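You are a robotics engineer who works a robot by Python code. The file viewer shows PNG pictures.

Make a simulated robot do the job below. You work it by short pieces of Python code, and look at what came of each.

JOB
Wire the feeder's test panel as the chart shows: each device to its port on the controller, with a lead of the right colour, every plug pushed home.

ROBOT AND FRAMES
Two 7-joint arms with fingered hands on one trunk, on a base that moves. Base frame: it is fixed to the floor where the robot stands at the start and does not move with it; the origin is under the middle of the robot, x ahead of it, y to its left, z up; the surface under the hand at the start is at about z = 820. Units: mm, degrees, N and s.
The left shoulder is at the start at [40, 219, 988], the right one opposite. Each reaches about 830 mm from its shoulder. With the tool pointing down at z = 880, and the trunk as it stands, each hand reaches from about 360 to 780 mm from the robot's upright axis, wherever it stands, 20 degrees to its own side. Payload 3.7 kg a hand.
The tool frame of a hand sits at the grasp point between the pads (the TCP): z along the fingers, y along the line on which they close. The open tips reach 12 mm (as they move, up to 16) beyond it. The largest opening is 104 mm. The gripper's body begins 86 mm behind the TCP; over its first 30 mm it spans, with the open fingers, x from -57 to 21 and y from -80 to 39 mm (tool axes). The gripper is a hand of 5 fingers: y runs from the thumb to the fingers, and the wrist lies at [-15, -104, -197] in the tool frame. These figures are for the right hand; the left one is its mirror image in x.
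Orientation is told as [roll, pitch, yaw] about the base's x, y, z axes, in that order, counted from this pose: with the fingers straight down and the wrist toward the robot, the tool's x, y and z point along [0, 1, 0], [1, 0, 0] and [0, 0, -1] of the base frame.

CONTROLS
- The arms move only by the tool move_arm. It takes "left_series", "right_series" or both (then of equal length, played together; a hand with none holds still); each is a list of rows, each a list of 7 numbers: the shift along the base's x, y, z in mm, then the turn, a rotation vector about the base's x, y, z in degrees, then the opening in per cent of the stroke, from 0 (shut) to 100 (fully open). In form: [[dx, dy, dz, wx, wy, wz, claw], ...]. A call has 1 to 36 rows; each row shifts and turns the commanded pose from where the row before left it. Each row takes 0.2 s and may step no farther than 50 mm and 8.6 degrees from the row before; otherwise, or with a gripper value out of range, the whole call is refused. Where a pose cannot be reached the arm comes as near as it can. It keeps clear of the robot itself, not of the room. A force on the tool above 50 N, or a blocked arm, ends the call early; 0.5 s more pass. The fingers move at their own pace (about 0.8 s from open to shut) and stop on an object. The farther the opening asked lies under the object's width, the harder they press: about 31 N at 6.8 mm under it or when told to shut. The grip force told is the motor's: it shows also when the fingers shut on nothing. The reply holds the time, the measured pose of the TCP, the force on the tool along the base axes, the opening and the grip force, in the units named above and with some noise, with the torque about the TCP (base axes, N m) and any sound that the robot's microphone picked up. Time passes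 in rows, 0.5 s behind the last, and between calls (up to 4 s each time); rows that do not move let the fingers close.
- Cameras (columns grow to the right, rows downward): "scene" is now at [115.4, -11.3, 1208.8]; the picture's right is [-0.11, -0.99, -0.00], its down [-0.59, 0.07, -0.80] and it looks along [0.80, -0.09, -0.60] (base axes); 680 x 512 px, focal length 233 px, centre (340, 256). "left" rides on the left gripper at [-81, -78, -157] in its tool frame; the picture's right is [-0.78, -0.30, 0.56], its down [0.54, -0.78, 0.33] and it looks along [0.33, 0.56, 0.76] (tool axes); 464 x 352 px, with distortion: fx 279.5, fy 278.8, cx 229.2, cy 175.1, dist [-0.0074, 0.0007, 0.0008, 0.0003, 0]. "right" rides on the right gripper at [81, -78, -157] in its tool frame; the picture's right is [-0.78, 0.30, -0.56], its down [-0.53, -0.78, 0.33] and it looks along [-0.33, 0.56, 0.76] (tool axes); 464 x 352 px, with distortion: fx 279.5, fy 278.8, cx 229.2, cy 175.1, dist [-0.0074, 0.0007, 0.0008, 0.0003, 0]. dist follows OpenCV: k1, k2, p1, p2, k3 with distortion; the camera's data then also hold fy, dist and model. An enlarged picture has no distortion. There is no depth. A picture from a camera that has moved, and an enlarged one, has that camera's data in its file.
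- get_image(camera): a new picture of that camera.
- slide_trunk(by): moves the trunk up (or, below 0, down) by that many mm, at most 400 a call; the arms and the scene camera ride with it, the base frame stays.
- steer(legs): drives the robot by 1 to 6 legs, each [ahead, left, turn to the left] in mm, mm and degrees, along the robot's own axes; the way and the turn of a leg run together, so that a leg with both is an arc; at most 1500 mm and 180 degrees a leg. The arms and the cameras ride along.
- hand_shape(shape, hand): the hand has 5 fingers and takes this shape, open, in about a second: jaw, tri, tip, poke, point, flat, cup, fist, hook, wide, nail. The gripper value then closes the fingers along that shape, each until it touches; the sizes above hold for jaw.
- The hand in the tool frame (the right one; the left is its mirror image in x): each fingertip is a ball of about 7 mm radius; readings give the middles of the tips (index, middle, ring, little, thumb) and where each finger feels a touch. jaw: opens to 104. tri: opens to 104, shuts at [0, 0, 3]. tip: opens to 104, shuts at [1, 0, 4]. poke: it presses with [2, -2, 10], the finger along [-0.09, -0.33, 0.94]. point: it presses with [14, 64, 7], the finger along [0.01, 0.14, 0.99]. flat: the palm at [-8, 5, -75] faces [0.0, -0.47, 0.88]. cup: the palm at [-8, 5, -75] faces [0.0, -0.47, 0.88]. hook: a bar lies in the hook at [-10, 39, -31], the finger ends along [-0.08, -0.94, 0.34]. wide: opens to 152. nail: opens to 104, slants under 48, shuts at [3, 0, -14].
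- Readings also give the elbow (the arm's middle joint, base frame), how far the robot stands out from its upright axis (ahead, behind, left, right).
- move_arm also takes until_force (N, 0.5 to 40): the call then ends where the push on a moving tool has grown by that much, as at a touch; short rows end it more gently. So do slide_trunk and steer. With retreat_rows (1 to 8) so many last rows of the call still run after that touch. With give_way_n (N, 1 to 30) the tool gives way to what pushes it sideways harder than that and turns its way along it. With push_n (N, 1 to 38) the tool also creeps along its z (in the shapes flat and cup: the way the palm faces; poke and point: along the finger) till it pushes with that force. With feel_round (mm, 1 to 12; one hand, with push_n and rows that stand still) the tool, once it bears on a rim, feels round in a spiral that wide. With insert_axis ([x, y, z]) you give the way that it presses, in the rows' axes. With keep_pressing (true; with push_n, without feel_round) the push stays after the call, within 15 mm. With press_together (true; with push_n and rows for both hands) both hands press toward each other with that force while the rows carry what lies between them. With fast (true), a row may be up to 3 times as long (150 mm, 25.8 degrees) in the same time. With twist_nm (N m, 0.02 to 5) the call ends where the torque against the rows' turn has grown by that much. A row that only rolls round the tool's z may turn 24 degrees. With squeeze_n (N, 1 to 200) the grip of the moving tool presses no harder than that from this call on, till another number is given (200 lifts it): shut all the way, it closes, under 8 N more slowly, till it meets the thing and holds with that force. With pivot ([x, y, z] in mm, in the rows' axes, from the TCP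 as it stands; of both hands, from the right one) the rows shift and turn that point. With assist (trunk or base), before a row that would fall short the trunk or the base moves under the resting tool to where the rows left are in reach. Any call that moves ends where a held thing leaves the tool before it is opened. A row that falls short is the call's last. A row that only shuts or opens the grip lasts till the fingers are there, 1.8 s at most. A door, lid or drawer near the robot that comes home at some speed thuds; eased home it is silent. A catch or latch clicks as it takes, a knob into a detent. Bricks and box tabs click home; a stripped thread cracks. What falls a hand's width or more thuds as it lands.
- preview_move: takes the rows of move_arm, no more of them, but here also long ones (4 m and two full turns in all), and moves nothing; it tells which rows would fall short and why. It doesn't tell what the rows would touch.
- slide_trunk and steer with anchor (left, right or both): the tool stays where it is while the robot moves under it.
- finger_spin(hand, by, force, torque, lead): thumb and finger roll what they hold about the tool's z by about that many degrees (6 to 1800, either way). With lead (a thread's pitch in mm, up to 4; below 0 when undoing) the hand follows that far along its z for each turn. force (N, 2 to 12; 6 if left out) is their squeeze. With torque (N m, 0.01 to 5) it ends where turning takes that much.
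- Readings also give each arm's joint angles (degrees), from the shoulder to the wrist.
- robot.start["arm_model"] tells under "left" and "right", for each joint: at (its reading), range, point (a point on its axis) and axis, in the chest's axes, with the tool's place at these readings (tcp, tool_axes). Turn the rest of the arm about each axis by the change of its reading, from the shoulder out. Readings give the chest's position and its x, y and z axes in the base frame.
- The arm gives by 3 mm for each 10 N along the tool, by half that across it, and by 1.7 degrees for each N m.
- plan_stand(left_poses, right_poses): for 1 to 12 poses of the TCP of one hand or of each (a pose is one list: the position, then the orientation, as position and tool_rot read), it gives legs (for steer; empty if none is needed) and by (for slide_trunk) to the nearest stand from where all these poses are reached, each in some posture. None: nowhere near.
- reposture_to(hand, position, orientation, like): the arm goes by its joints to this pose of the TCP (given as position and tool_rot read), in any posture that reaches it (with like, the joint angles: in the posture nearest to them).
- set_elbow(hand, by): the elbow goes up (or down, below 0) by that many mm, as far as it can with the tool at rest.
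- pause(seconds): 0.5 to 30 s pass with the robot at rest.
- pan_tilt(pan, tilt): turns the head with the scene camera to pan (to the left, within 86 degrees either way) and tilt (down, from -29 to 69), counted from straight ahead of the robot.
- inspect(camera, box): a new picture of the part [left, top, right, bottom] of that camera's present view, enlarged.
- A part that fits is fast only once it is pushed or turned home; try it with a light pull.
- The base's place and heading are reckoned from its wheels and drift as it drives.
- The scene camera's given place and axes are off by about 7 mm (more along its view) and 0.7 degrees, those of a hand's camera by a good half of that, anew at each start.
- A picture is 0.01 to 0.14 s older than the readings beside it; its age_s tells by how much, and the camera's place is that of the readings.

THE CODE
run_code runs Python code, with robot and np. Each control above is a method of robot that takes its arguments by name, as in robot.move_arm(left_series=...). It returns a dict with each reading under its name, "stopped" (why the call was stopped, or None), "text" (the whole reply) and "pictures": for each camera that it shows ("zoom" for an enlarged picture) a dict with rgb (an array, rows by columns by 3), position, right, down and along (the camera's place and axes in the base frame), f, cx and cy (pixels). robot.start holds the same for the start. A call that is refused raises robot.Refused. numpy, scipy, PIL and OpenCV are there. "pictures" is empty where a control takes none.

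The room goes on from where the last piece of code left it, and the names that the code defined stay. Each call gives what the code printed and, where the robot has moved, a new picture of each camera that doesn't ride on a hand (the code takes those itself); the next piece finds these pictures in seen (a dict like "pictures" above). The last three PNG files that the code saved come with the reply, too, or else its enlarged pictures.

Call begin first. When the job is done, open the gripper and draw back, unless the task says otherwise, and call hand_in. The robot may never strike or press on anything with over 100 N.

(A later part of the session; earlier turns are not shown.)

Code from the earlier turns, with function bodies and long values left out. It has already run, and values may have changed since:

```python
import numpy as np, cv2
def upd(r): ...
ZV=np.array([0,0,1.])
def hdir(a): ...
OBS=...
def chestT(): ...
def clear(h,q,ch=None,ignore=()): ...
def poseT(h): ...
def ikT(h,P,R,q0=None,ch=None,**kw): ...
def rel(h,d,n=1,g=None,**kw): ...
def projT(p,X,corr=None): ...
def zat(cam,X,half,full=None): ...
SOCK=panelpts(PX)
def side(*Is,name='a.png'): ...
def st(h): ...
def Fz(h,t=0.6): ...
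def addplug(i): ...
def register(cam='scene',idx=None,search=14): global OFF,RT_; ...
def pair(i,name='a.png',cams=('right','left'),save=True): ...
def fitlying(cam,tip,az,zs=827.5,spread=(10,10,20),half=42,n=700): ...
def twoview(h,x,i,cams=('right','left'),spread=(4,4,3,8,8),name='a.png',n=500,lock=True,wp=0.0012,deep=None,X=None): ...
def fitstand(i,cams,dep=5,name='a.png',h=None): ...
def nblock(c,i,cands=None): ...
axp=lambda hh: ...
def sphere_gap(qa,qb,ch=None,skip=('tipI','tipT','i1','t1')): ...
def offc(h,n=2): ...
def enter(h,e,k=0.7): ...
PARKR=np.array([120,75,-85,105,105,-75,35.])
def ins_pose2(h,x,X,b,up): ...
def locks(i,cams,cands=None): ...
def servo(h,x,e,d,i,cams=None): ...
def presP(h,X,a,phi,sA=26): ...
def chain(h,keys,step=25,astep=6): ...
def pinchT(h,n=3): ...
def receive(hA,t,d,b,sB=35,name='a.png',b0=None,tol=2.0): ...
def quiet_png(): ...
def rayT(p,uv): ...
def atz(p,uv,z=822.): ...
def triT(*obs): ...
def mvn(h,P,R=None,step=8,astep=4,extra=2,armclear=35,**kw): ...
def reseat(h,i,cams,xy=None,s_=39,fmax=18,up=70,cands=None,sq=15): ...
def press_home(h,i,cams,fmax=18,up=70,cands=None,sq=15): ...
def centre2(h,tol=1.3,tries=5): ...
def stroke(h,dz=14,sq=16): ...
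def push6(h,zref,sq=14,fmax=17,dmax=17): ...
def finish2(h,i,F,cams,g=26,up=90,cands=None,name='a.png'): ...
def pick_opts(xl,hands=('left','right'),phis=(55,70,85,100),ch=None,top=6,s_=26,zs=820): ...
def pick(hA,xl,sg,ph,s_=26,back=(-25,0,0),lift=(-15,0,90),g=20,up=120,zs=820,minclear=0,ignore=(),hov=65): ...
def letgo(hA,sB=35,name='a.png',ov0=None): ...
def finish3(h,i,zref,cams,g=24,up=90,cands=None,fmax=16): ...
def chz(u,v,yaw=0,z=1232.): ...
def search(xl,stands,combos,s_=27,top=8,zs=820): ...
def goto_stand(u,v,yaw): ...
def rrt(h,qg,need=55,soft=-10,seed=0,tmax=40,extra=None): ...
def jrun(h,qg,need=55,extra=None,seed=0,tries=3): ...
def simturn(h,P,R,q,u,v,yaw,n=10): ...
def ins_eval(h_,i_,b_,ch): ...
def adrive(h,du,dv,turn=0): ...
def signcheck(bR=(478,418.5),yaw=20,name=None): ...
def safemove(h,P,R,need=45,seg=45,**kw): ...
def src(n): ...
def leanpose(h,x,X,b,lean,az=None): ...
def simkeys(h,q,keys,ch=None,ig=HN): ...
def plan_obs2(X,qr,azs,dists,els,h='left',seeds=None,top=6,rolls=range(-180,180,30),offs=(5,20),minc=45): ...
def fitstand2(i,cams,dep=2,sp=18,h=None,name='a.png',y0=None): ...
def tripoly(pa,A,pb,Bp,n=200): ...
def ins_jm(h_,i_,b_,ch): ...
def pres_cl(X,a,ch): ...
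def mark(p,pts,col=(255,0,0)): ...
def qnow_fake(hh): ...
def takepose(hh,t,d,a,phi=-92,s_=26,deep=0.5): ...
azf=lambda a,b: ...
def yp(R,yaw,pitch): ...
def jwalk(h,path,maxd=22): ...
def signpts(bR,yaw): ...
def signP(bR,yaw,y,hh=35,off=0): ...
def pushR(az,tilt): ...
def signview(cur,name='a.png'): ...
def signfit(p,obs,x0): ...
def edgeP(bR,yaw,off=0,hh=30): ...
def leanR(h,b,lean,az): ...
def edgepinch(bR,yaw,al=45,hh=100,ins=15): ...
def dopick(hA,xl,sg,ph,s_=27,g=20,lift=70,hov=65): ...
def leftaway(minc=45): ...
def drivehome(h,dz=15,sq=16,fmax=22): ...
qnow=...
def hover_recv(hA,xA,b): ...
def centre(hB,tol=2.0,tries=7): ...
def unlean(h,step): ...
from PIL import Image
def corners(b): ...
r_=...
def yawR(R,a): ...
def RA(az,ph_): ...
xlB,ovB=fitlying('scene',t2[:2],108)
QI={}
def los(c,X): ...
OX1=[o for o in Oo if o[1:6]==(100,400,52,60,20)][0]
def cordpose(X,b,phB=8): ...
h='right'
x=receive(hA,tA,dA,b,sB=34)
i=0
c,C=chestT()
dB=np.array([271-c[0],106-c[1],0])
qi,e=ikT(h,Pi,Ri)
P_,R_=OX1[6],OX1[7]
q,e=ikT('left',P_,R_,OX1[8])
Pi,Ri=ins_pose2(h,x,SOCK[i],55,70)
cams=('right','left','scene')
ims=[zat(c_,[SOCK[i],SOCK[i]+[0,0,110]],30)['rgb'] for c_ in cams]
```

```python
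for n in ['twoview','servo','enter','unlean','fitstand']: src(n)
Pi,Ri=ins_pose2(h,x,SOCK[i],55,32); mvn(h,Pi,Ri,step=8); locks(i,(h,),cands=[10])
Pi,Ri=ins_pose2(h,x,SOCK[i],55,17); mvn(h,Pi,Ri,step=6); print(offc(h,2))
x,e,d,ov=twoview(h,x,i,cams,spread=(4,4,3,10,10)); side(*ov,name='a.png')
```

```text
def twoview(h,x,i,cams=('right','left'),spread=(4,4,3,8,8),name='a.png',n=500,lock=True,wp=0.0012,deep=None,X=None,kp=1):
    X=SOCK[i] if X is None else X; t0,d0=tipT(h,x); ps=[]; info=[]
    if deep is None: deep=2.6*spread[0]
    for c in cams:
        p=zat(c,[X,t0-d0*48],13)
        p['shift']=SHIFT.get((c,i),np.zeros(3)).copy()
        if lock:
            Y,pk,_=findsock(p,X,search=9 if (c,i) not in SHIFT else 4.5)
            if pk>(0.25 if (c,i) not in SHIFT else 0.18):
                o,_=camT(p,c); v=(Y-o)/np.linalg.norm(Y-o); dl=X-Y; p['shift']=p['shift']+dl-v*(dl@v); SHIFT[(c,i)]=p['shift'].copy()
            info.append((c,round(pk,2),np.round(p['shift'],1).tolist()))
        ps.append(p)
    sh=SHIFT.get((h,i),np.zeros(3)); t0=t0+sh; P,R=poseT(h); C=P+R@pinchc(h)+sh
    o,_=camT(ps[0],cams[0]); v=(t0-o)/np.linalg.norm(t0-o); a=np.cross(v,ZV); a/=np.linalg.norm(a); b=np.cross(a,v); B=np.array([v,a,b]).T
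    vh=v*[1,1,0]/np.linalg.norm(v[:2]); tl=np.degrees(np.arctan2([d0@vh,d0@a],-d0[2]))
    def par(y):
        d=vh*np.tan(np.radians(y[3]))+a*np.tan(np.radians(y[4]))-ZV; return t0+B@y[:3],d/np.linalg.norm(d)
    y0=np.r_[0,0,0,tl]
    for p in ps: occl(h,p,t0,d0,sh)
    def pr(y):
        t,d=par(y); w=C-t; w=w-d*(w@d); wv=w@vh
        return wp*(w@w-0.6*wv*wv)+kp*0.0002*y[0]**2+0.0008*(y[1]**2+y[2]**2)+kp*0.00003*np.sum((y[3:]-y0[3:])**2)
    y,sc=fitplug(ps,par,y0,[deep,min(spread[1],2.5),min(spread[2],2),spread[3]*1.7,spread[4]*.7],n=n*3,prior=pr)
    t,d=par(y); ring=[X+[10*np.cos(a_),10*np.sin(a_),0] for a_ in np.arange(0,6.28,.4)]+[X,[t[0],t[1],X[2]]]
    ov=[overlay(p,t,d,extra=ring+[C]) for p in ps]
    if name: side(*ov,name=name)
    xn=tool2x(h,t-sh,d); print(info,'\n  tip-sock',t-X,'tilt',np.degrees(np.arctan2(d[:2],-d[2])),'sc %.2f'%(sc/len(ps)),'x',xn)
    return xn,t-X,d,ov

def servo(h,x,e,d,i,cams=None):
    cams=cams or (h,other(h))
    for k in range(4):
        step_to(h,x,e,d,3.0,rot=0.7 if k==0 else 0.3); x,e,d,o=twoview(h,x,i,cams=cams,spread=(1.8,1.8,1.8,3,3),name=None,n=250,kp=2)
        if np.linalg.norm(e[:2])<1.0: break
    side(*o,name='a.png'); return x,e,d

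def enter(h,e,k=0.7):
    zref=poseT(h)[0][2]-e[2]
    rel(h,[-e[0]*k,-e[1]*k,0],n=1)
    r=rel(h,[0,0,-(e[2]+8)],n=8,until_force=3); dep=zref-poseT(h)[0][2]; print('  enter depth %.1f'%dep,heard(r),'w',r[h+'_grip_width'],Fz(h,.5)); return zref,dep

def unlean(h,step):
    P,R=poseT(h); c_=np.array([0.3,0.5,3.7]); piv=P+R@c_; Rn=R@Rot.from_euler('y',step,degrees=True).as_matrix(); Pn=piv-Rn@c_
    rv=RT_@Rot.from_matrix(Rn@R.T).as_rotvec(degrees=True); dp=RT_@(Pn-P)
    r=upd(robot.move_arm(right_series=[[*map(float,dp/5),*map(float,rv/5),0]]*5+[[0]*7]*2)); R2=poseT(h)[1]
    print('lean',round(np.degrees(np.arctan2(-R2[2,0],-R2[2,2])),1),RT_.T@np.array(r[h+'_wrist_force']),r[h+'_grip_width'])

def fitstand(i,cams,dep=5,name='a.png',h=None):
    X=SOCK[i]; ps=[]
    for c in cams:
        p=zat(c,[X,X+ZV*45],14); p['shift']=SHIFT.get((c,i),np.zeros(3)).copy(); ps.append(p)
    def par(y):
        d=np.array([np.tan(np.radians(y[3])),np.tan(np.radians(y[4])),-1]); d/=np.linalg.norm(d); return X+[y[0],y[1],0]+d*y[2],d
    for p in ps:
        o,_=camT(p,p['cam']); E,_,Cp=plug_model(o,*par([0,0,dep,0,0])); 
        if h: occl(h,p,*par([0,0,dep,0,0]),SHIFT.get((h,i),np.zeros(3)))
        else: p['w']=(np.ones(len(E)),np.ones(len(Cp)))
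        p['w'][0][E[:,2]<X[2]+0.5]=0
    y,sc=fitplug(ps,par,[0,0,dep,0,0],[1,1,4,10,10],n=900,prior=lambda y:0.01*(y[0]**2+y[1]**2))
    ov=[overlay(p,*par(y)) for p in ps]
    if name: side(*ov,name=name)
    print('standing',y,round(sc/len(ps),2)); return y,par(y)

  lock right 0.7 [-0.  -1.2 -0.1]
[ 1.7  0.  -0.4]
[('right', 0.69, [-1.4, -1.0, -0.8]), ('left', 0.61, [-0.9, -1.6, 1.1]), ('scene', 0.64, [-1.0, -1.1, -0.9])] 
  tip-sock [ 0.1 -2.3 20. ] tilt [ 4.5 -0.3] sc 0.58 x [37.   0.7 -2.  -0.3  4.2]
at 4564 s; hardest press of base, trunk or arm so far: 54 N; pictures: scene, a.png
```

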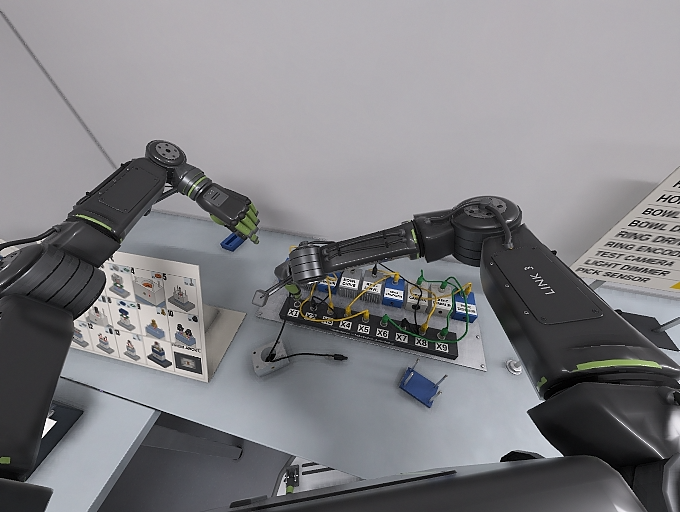

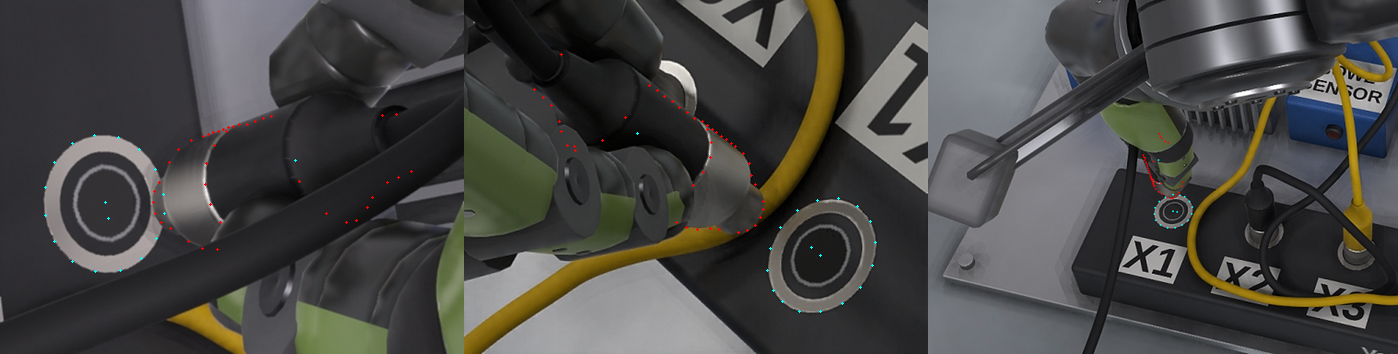

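```python
cams=('right','left')
x,e,d=servo(h,x,e,d,i,cams); print(e,offc(h,2)); R2=poseT(h)[1]; print('lean',np.degrees(np.arctan2(-R2[2,0],-R2[2,2])))
```

```text
[('right', 0.34, [-1.9, -2.4, -1.2]), ('left', 0.37, [-0.8, -1.5, 1.0])] 
  tip-sock [0.5 0.1 4.6] tilt [ 3.6 -2. ] sc 0.57 x [35.   0.3 -0.5 -3.2  3.5]
[0.5 0.1 4.6] [ 1.1  0.  -0.9]
lean 0.9999999999999998
at 4567 s; hardest press of base, trunk or arm so far: 54 N; pictures: scene, a.png
```

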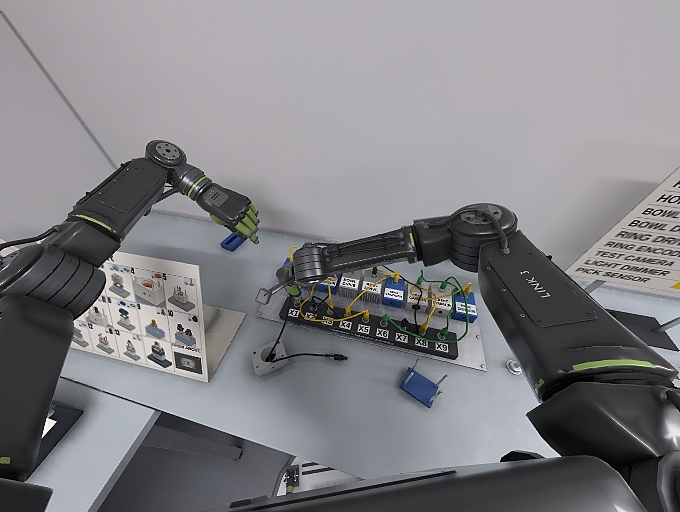

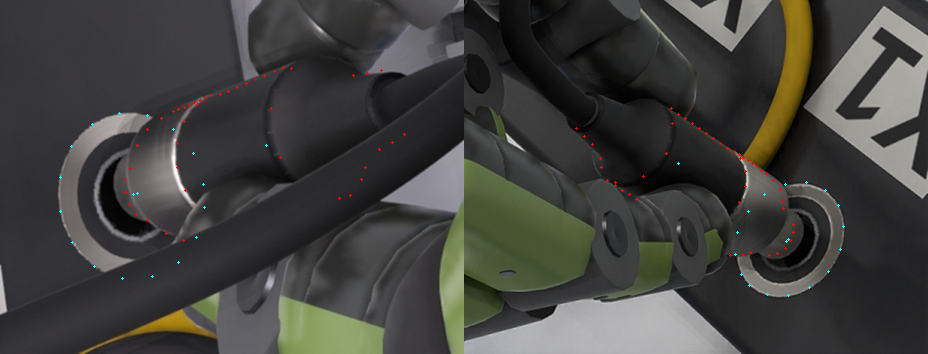

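```python
zref,dep=enter(h,e); y,_=fitstand(i,cams,dep=max(dep-1.5,1),h=h); print(offc(h,3))
```

```text
enter depth 1.1 [] w 6.3 [-0.8  0.3 -0.1]
standing [ 0.4 -0.8  2.7  4.4 -1.5] 0.53
[2.  0.  1.7]
at 4571 s; hardest press of base, trunk or arm so far: 54 N; pictures: scene, a.png
```

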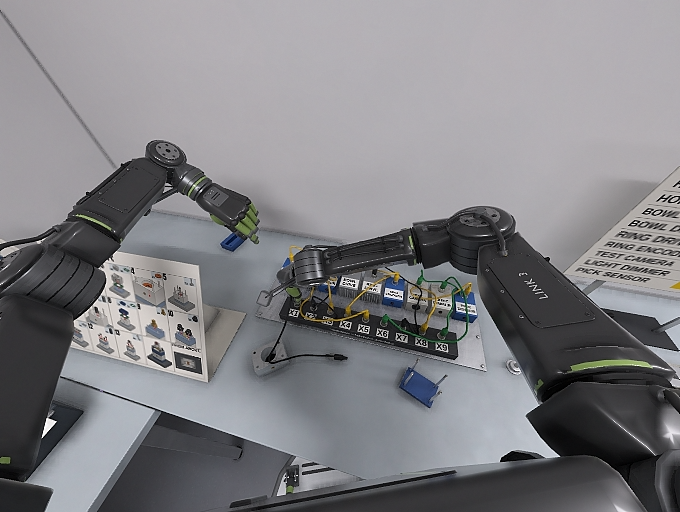

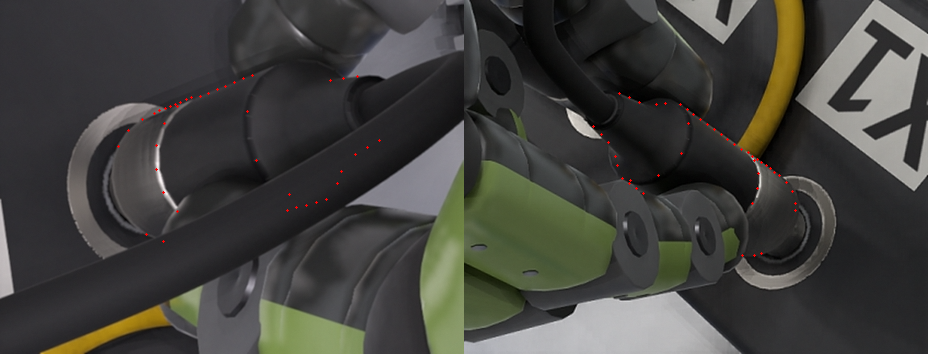

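```python
rel(h,[1.5,-0.4,0],n=2); y,_=fitstand(i,cams,dep=2.5,h=h); print(offc(h,4),Fz(h,.5),poseT(h)[0])
```

```text
standing [ 0.7 -1.6  3.7  1.9 -1.5] 0.56
[ 2.  -0.   1.4] [-0.6 -0.8  0.1] [693.2 345.8 890.4]
at 4574 s; hardest press of base, trunk or arm so far: 54 N; pictures: scene, a.png
```

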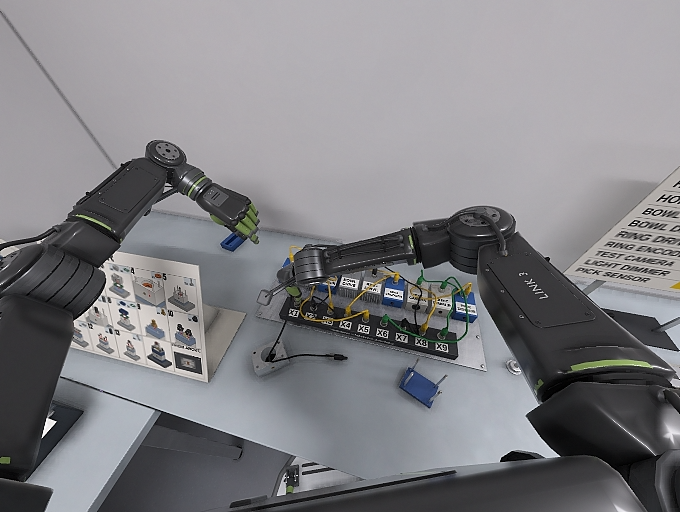

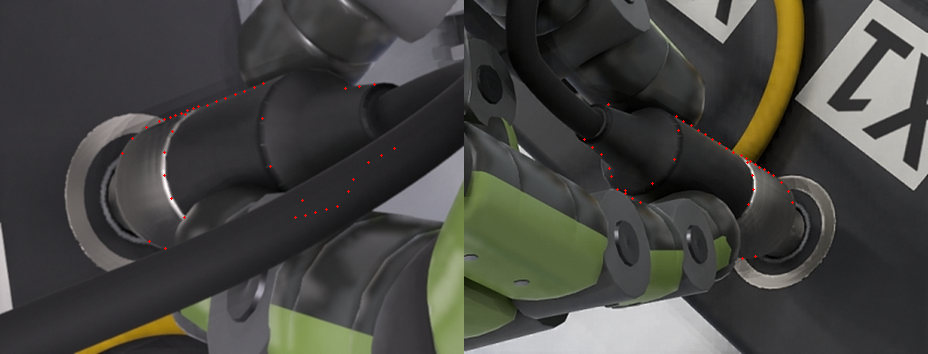

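```python
snap=drivehome(h); print(snap)
ims=pair(i,name='b.png',cams=('right','left','scene'))
```

```text
stroke 9.5 [-0.8 -0.9 11.5] ['heard: snap'] w 5.8
True
at 4576 s; hardest press of base, trunk or arm so far: 54 N; pictures: scene, b.png
```

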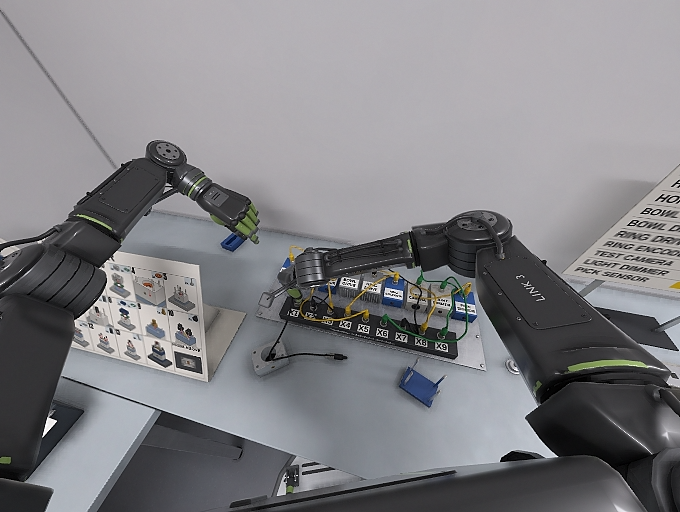

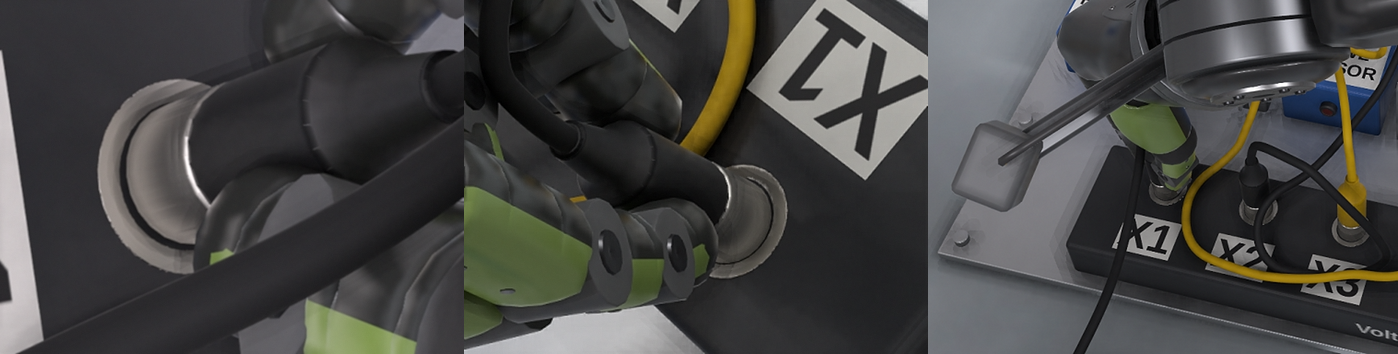

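```python
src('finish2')
r_=finish3(h,i,zref,('right','left','scene'),g=20,cands=[10],fmax=14); print(r_)
```

```text
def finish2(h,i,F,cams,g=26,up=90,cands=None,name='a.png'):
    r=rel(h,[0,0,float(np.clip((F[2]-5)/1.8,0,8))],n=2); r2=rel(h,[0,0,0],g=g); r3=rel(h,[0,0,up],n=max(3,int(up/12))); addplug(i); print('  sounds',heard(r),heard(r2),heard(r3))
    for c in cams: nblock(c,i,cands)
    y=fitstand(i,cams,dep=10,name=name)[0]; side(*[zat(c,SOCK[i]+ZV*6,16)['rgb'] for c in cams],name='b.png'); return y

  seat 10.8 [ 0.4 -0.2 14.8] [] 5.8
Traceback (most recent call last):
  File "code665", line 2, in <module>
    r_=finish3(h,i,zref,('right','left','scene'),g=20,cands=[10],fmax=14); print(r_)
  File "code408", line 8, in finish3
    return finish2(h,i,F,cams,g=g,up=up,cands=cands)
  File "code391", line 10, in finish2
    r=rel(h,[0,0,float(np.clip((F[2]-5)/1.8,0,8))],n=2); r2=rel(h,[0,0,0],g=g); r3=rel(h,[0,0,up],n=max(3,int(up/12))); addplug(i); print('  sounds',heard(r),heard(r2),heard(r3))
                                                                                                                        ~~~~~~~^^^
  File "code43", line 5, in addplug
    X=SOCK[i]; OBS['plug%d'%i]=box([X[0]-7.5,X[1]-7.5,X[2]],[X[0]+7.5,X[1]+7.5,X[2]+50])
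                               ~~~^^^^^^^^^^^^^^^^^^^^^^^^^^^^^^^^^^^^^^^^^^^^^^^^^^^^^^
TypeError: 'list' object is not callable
at 4582 s; hardest press of base, trunk or arm so far: 54 N; pictures: scene
```

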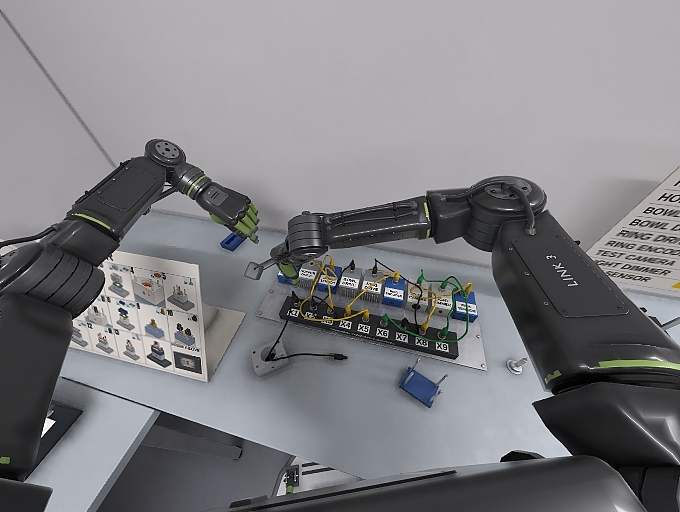

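```python
def box(lo,hi):
    lo=np.array(lo,float); hi=np.array(hi,float); return ((lo+hi)/2,(hi-lo)/2,np.eye(3))
print(OBS['plug1']); addplug(0); print(OBS['plug0'])
import types,dis
mine=['corners','CY','CB','los','res','seeds','QI','RA','yawR','cordpose','A','Bp','k','K','o','p','tail','dB','rel_','X','r','names','ph','xa','xb','I','a','t1','t2','Xc','ok','path','w','oc','P','R','q','e','c','C','ch','stand','nm','sg','best','t0','out','s_']
def gl(code):
    s=set(ins.argval for ins in dis.get_instructions(code) if ins.opname=='LOAD_GLOBAL')
    for cc in code.co_consts:
        if isinstance(cc,types.CodeType): s|=gl(cc)
    return s
for nme,f in list(globals().items()):
    if isinstance(f,types.FunctionType) and f.__code__.co_filename.startswith('code'):
        u=gl(f.__code__)&set(mine)
        if u: print(nme,u)
cams=('right','left','scene')
for c_ in cams: nblock(c_,i,[10])
y=fitstand(i,cams,dep=10,name='a.png')[0]; side(*[zat(c_,SOCK[i]+ZV*6,16)['rgb'] for c_ in cams],name='b.png')
```

```text
(array([692.4, 292.3, 880.8]), array([ 7.5,  7.5, 25. ]), array([[1., 0., 0.],
       [0., 1., 0.],
       [0., 0., 1.]]))
(array([692.1, 342.5, 880.8]), array([ 7.5,  7.5, 25. ]), array([[1., 0., 0.],
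       [0., 1., 0.],
       [0., 0., 1.]]))
options {'best'}
opt1 {'best'}
pick_opts {'best'}
search {'best'}
standing [ 0.6  0.2  9.1 -0.6 -2.2] 0.45
at 4582 s; hardest press of base, trunk or arm so far: 54 N; pictures: a.png, b.png
```

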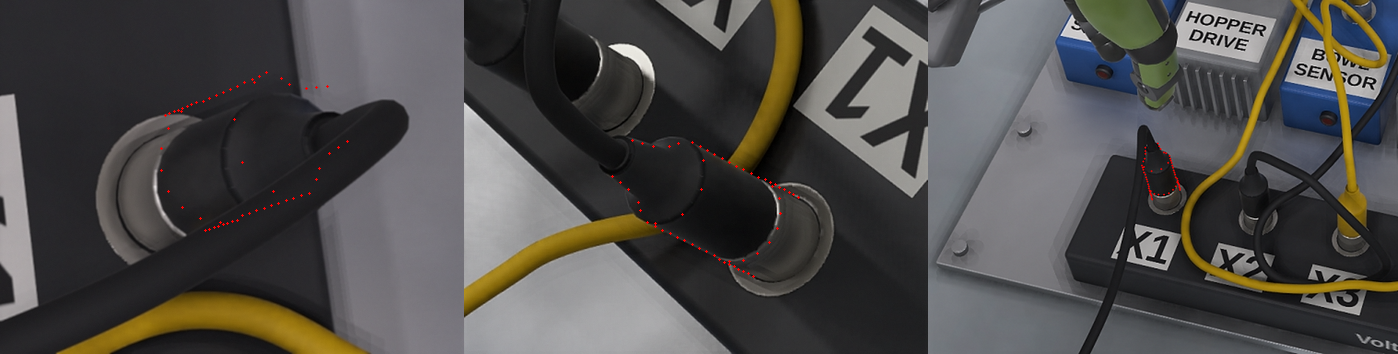

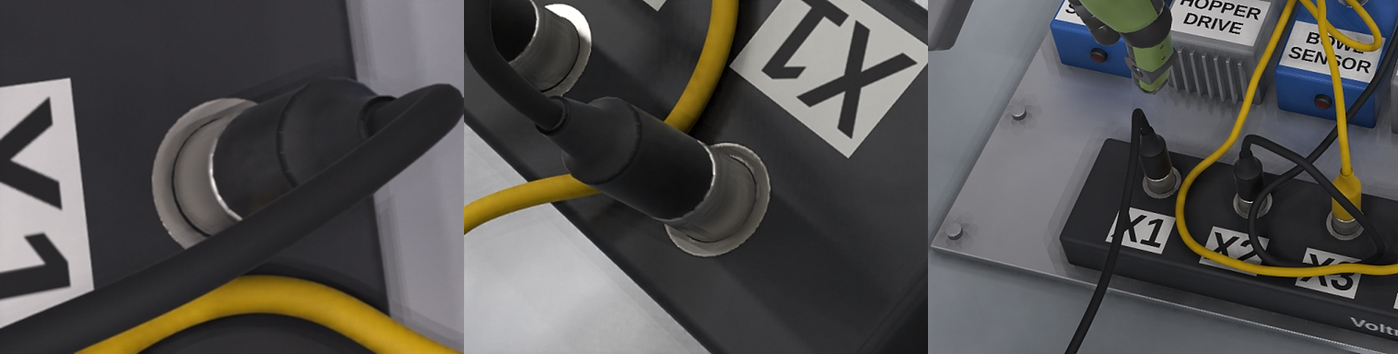

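```python
rel(h,[0,-40,70],n=4); jrun('right',PARKR,need=55); register()
bx=[SOCK[9]+[0,20,90],SOCK[10]+[-60,0,0],SOCK[11]+[-60,-20,70],SOCK[11]+[20,-20,90]]
pL=zat('left',bx,10); pS=zat('scene',bx,10); Image.fromarray(pL['rgb']).resize((928,704),Image.LANCZOS).save('a.png'); Image.fromarray(pS['rgb']).save('b.png')
pB=zat('scene',[[700,350,900],[520,380,820],[580,150,820]],30); Image.fromarray(pB['rgb']).save('c.png')
```

```text
path [[120, 75, -85, 105, 105, -75, 35]]
right T [ 791.7    3.9 1271.3] F [ 0.4 -1.2 -0.6] w 20.5 gf 0.1 q [114  74 -78 105 104 -77  36] clr (157.9, 'fore', 'chart') []
too few
at 4586 s; hardest press of base, trunk or arm so far: 54 N; pictures: scene, a.png, b.png, c.png
```

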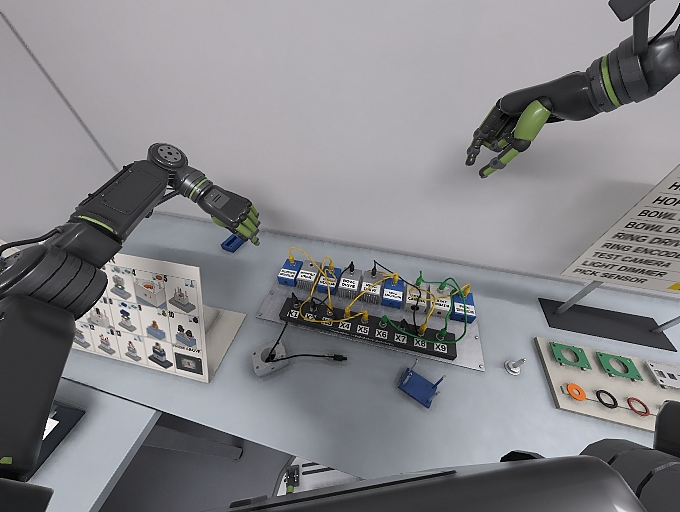

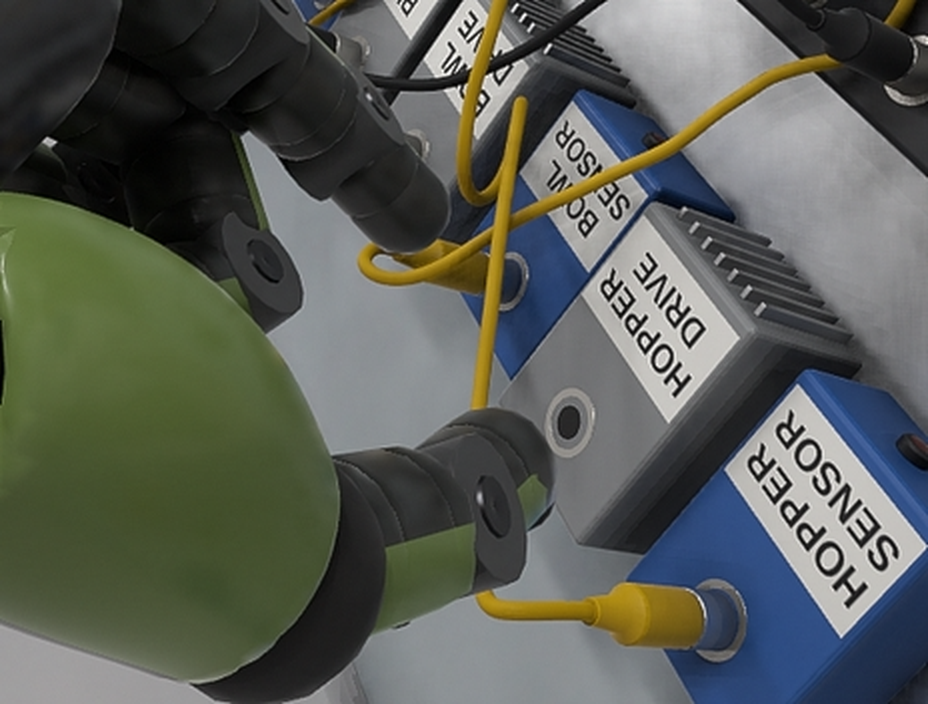

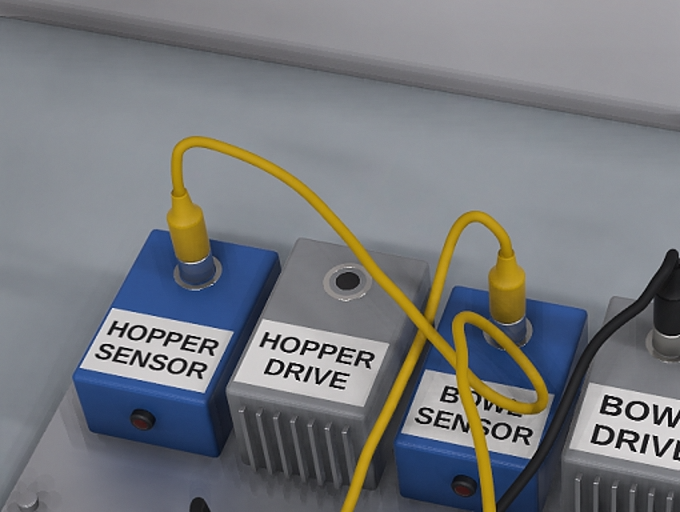

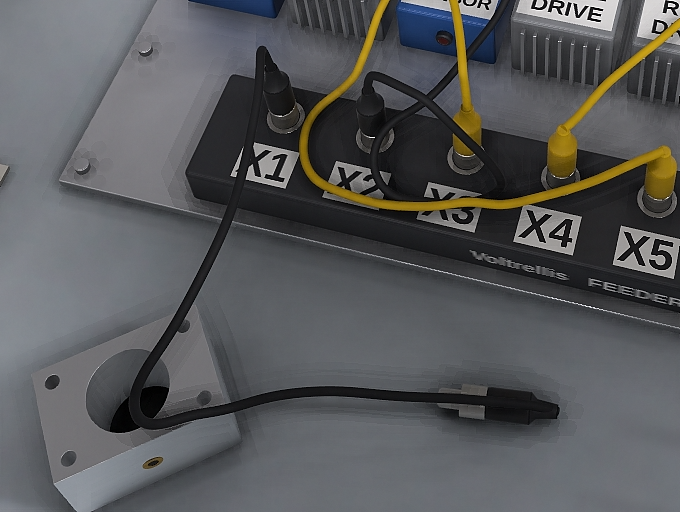

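```python
A=[(195,143),(245,155),(295,183),(335,222),(375,272),(415,320),(450,360)]
Bp=np.array([(490,607),(481,590),(480,500),(481,400),(490,320),(498,250),(510,170),(520,100)])/2.
CY=tripoly(pS,A,pL,Bp); print(CY, SOCK[10])
xlB,ovB=fitlying('scene',xlB[:2],xlB[2]); cB=np.r_[xlB[:2],827.5]-hdir(xlB[2])*30
side(ovB,zat('right',cB,70)['rgb'],zat('left',cB,70)['rgb'],name='a.png')
```

```text
[[835.7 403.1 940.6   0. ]
 [853.9 392.6 918.9   0. ]
 [848.7 370.  913.4   0.1]
 [832.7 347.4 913.3   0.1]
 [812.6 324.1 912.1   0.1]
 [796.3 303.  908.6   0.1]
 [784.  285.6 904.7   0. ]] [831.  344.3 878.3]
lying [583.3 225.5  97.5] 0.73
at 4586 s; hardest press of base, trunk or arm so far: 54 N; pictures: a.png
```

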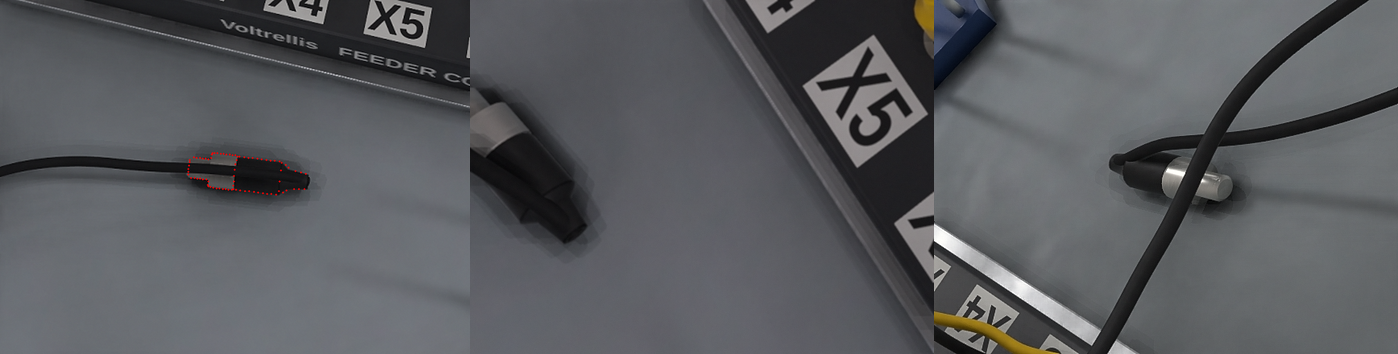

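```python
bx=[cB+hdir(xlB[2])*100+[0,0,20],cB-hdir(xlB[2])*30]
pL=zat('left',bx,25); pS=zat('scene',bx,25); Image.fromarray(pL['rgb']).resize((928,704),Image.LANCZOS).save('a.png'); Image.fromarray(pS['rgb']).save('b.png')
```

```text
at 4586 s; hardest press of base, trunk or arm so far: 54 N; pictures: a.png, b.png
```

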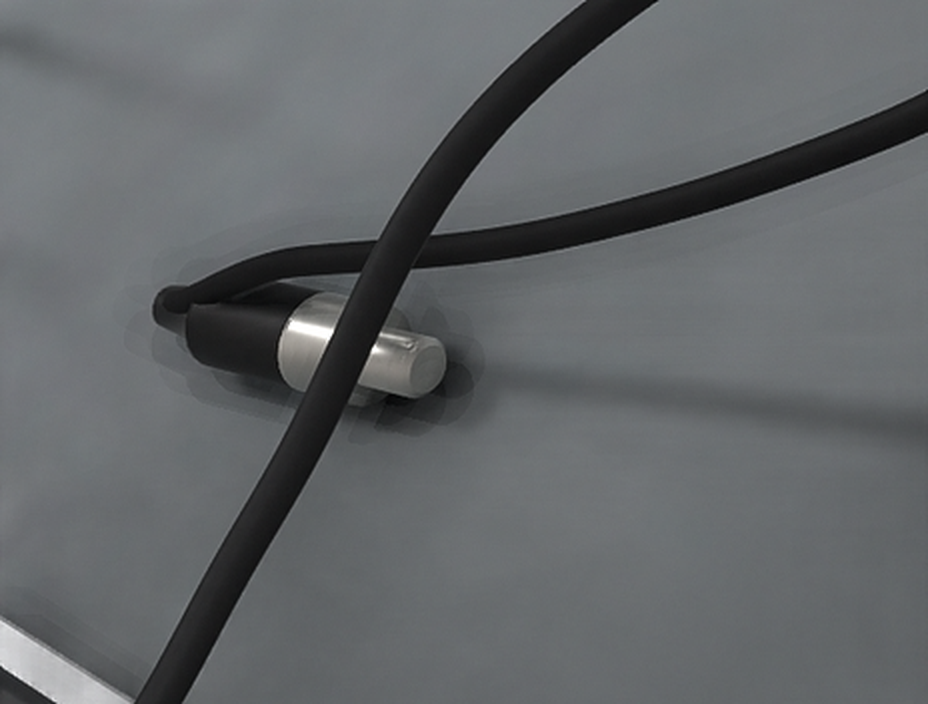

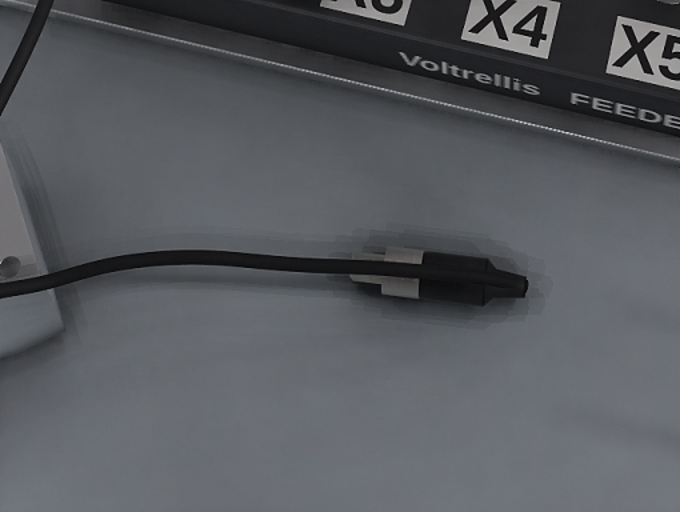

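```python
A=[(490,279),(455,274),(420,270),(385,268),(350,266),(300,264),(250,261),(200,257),(150,260),(100,268),(50,282)]
Bp=np.array([(172,298),(215,287),(260,266),(310,259),(370,256),(450,250),(520,241),(600,222),(700,195),(800,160),(928,111)])/2.
CK=tripoly(pS,A,pL,Bp); a_=hdir(xlB[2]); n_=hdir(xlB[2]+90)
for c_ in CK: print(np.round(c_,1),'from tip %.0f side %.1f'%(-(c_[:3]-np.r_[xlB[:2],0])@a_,(c_[:3]-np.r_[xlB[:2],0])@n_))
print(atz(pL,(430/2,368/2),827.5),xlB)
```

```text
[587.5 180.9 835.    0.2] from tip 45 side 1.6
[584.8 191.6 840.    0.2] from tip 34 side 3.0
[581.6 202.2 844.6   0.1] from tip 23 side 4.7
[578.6 212.9 846.8   0. ] from tip 12 side 6.3
[575.9 223.5 848.7   0.2] from tip 1 side 7.6
[571.7 238.6 851.1   0. ] from tip -15 side 9.8
[567.4 253.4 854.8   0.1] from tip -30 side 12.0
[563.1 267.8 859.8   0.1] from tip -45 side 14.4
[557.3 281.7 863.3   0.2] from tip -59 side 18.4
[550.3 294.8 866.6   0.1] from tip -73 side 23.6
[542.9 306.6 869.4   2.4] from tip -86 side 29.4
[582.  224.1 827.5] [583.3 225.5  97.5]
at 4586 s; hardest press of base, trunk or arm so far: 54 N; pictures: none, as the robot has not moved
```

```python
leftaway(); i=10
Pi,Ri=ins_pose2(h,np.array([37.4,1,0,3,0]),SOCK[i],70,95); qh,e=ikT(h,Pi,Ri,QI[10,60]); print(np.round(qh),e,clear(h,qh))
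jrun(h,qh,need=55); rel(h,[0,0,0],g=40)
bx=[SOCK[9]+[0,20,80],SOCK[10]+[-60,0,0],SOCK[11]+[-60,-10,50],SOCK[10]+[20,-20,0]]
pR=zat('right',bx,10); pS=zat('scene',bx,10); pL=zat('left',bx,10); Image.fromarray(pR['rgb']).resize((928,704),Image.LANCZOS).save('a.png'); Image.fromarray(pS['rgb']).save('b.png');  Image.fromarray(pL['rgb']).resize((928,704),Image.LANCZOS).save('c.png')
```

```text
away (79.5, 17, 314, 1.0, 0.25)
left T [ 694.8  587.7 1237.1] F [-0.5  0.7  0.6] w 24.4 gf 0.1 q [102  42 -69  49 115 -94 -55] clr (156.9, 'tipT', 'sign') []
[ 85.  16. -85.  68.  78. -55.   5.] 0.004243007897516499 (93.1, 'tipI', 'plug9')
  path [[85, 16, -85, 68, 78, -55, 5]]
right T [ 829.9  344.4 1011.2] F [-0.4  0.5 -0.2] w 20.5 gf 0.1 q [ 86  17 -88  70  79 -54   6] clr (95.6, 'tipI', 'plug9') []
at 4594 s; hardest press of base, trunk or arm so far: 54 N; pictures: scene, a.png, b.png, c.png
```

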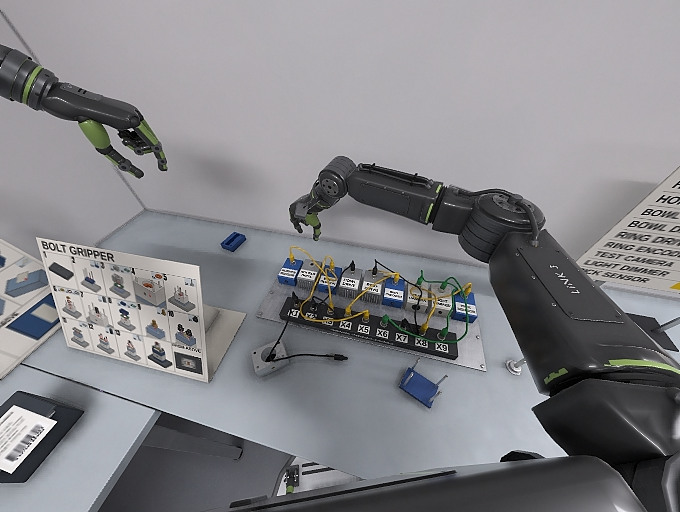

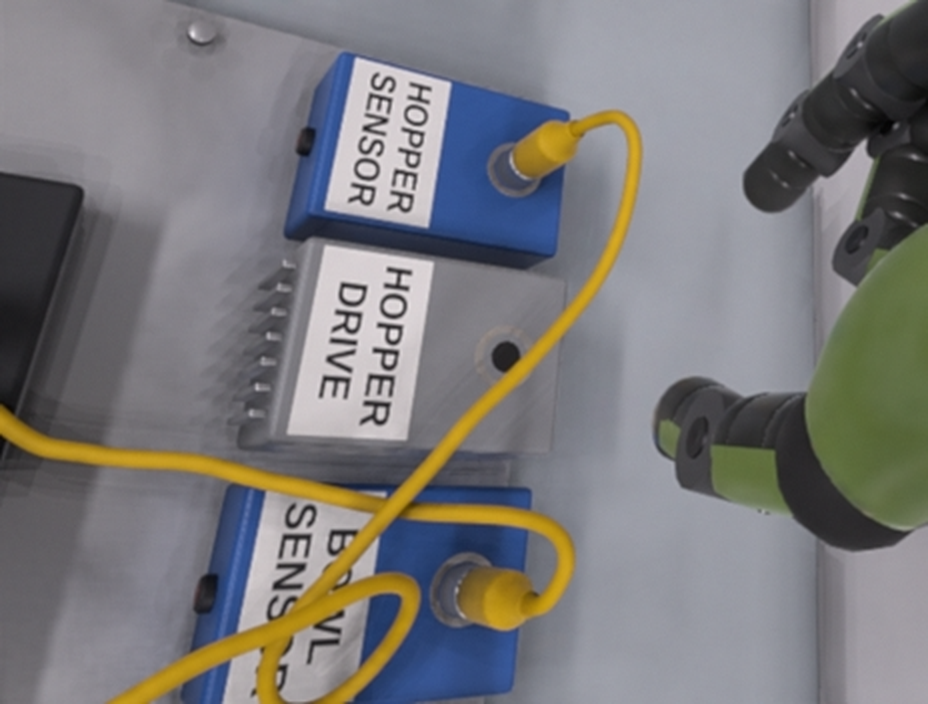

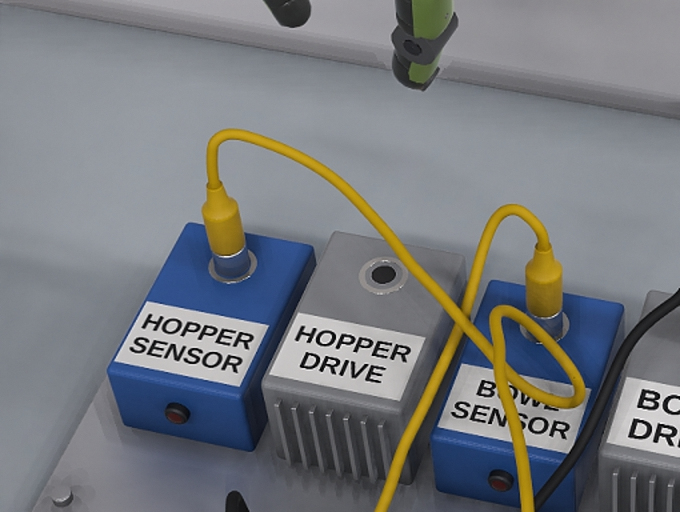

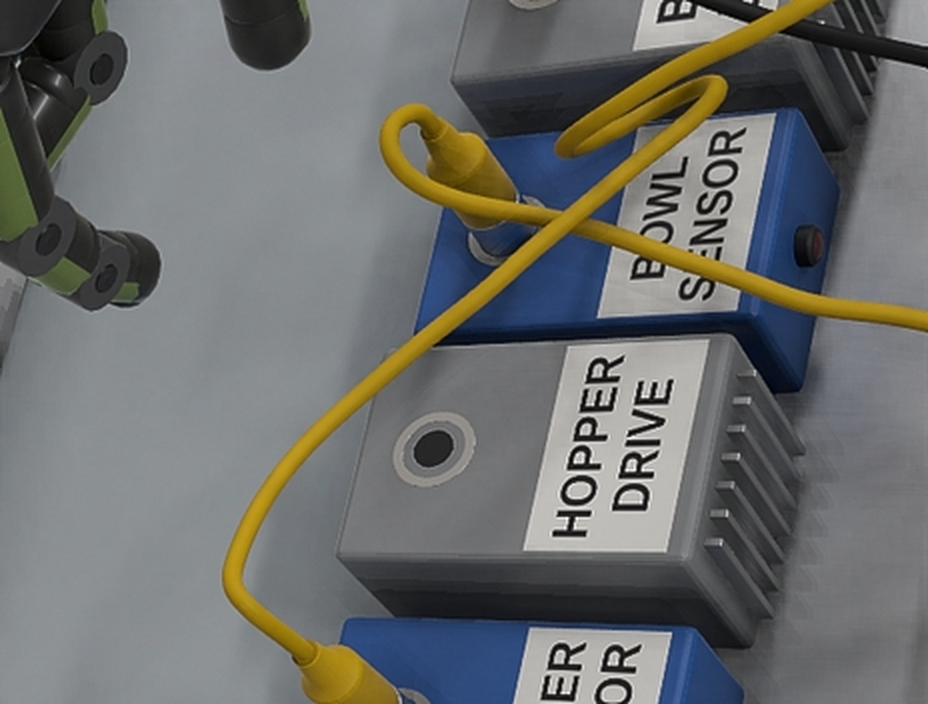

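```python
A=np.array([(634,150),(625,215),(600,275),(560,328),(515,376),(465,425),(420,478),(380,520),(320,588)])/2.
Bp=np.array([(260,622),(235,585),(240,540),(275,482),(325,425),(400,360),(480,295),(560,225),(640,160),(700,115)])/2.
CY=tripoly(pR,A,pL,Bp); print(CY)
A2=[(232,134),(280,148),(330,177),(370,215),(405,260),(440,297),(470,333)]
print(tripoly(pS,A2,pL,Bp))
for c_,p_ in (('right',pR),('left',pL),('scene',pS)): print(c_,projT(p_,SOCK[10])*(2 if c_!='scene' else 1))
```

```text
[[838.2 400.  941.4   1.3]
 [858.8 394.2 900.9   0. ]
 [843.8 368.3 916.4   0. ]
 [833.3 351.2 914.5   0.2]
 [822.3 336.7 912.4   0. ]
 [810.1 322.8 911.6   0.2]
 [801.4 309.3 908.4   0.2]
 [793.3 299.1 907.3   0. ]
 [783.2 283.8 902.6   0.3]]
[[814.7 390.1 964.5   0.1]
 [849.6 391.  922.3   1.4]
 [865.8 379.  893.4   0. ]
 [834.6 348.7 910.9   0.1]
 [815.7 327.9 910.7   0. ]
 [804.5 310.4 906.6   0.1]
 [792.  294.7 904.6   0. ]]
right [501.3 365.3]
left [434.5 441.1]
scene [385.2 278.3]
at 4594 s; hardest press of base, trunk or arm so far: 54 N; pictures: none, as the robot has not moved
```

```python
Xc=np.array([827,342.5,912.]); 
for b_ in (105,115,125):
    Pc_,Rc_=cordpose(Xc,b_,4); o=simkeys(h,qnow(h),[poseT(h),(Pc_+ZV*70,Rc_),(Pc_,Rc_),(Pc_+[44,-22,0],Rc_)],ig=())
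    print(b_); [print('   ',oo) for oo in o]
```

```text
105
    ([80, 11, -78, 50, 102, -63, -52], np.float64(0.0), 34, (69.7, 'tipT', 'plug11'))
    ([74, 8, -79, 44, 101, -59, -59], np.float64(0.0), 31, (26.7, 'tipI', 'dev1'))
    ([76, 3, -75, 24, 106, -65, -74], np.float64(0.0), 22, (22.3, 't1', 'plug11'))
115
    ([81, 6, -76, 39, 106, -71, -68], np.float64(0.0), 29, (70.3, 'tipT', 'plug11'))
    ([75, 3, -76, 32, 106, -67, -75], np.float64(0.0), 26, (26.7, 'tipI', 'dev1'))
    ([76, 2, -75, 23, 108, -70, -84], np.float64(17.8), 14, (20.0, 'tipT', 'plug11'))
125
    ([82, -2, -74, 23, 109, -80, -85], np.float64(0.1), 21, (63.2, 'fore', 'wall'))
    ([77, -4, -75, 17, 109, -75, -92], np.float64(5.0), 8, (26.9, 'tipT', 'dev1'))
    ([76, 2, -76, 23, 111, -76, -92], np.float64(35.2), 21, (6.1, 'tipT', 'plug11'))
at 4594 s; hardest press of base, trunk or arm so far: 54 N; pictures: none, as the robot has not moved
```

```python
Ps,Rs=cordpose([808,355,902],80,4); Pe=Ps+[58,-30,0]
for oo in simkeys(h,qnow(h),[poseT(h),(Ps+ZV*70,Rs),(Ps,Rs),(Pe,Rs)],ig=()): print(oo)
rel(h,[0,0,0],g=0,n=3,squeeze_n=3); mvn(h,Ps+ZV*70,Rs,step=14); mvn(h,Ps+ZV*30,Rs,step=10); rel(h,Ps-poseT(h)[0],n=5,until_force=3); st(h)
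a1=zat('left',SOCK[10]+[0,0,25],55)['rgb']
r=rel(h,Pe-poseT(h)[0],n=10,until_force=2.5); st(h)
a2=zat('left',SOCK[10]+[0,0,25],55)['rgb']; a3=zat('scene',SOCK[10]+[0,0,25],55)['rgb']; side(a1,a2,a3,name='a.png')
```

```text
([82, 15, -88, 69, 82, -50, -6], np.float64(0.0), 38, (57.3, 'tipI', 'plug9'))
([75, 14, -90, 64, 80, -44, -9], np.float64(0.0), 37, (15.9, 'i1', 'plug9'))
([75, 14, -85, 52, 90, -46, -27], np.float64(0.0), 37, (15.7, 't1', 'plug11'))
right T [807.2 356.  905. ] F [ 0.  -0.3 -0.3] w 0.0 gf 2.9 q [ 75  14 -88  65  78 -44  -8] clr (17.1, 'tipT', 'dev1') []
right T [859.3 328.8 904.1] F [-1.4  1.5  0.4] w 0.0 gf 3.0 q [ 74  14 -84  54  86 -46 -24] clr (14.2, 't1', 'plug11') []
at 4605 s; hardest press of base, trunk or arm so far: 54 N; pictures: scene, a.png
```

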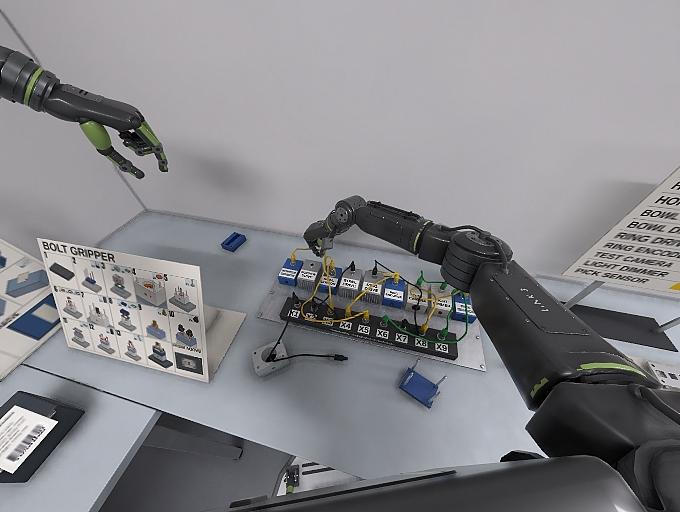

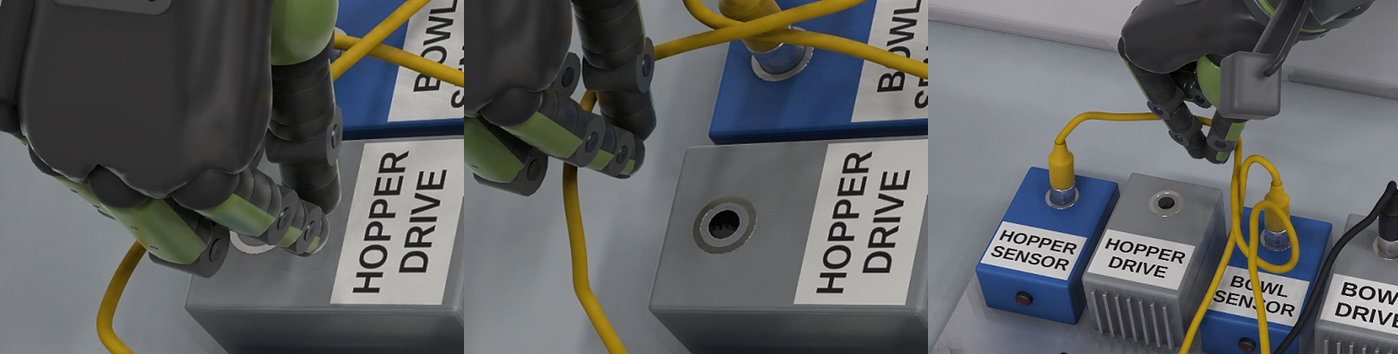

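```python
rel(h,[-4,2,0],n=2); upd(robot.pause(seconds=12)); print(Fz(h,.5))
rel(h,[-40,22,0],n=8); rel(h,[-6,3,60],n=6); rel(h,[15,-10,45],n=3,g=30); upd(robot.pause(seconds=2)); st(h)
pR=zat('right',bx,10); pS=zat('scene',bx,10); pL=zat('left',bx,10); Image.fromarray(pR['rgb']).resize((928,704),Image.LANCZOS).save('a.png'); Image.fromarray(pS['rgb']).save('b.png');  Image.fromarray(pL['rgb']).resize((928,704),Image.LANCZOS).save('c.png')
```

```text
[-0.5  1.5  0. ]
right T [ 825.2  344.3 1008.6] F [0.5 0.2 0.1] w 29.9 gf 0.1 q [ 84  17 -84  68  84 -55  -9] clr (94.2, 'tipI', 'plug9') []
at 4625 s; hardest press of base, trunk or arm so far: 54 N; pictures: scene, a.png, b.png, c.png
```

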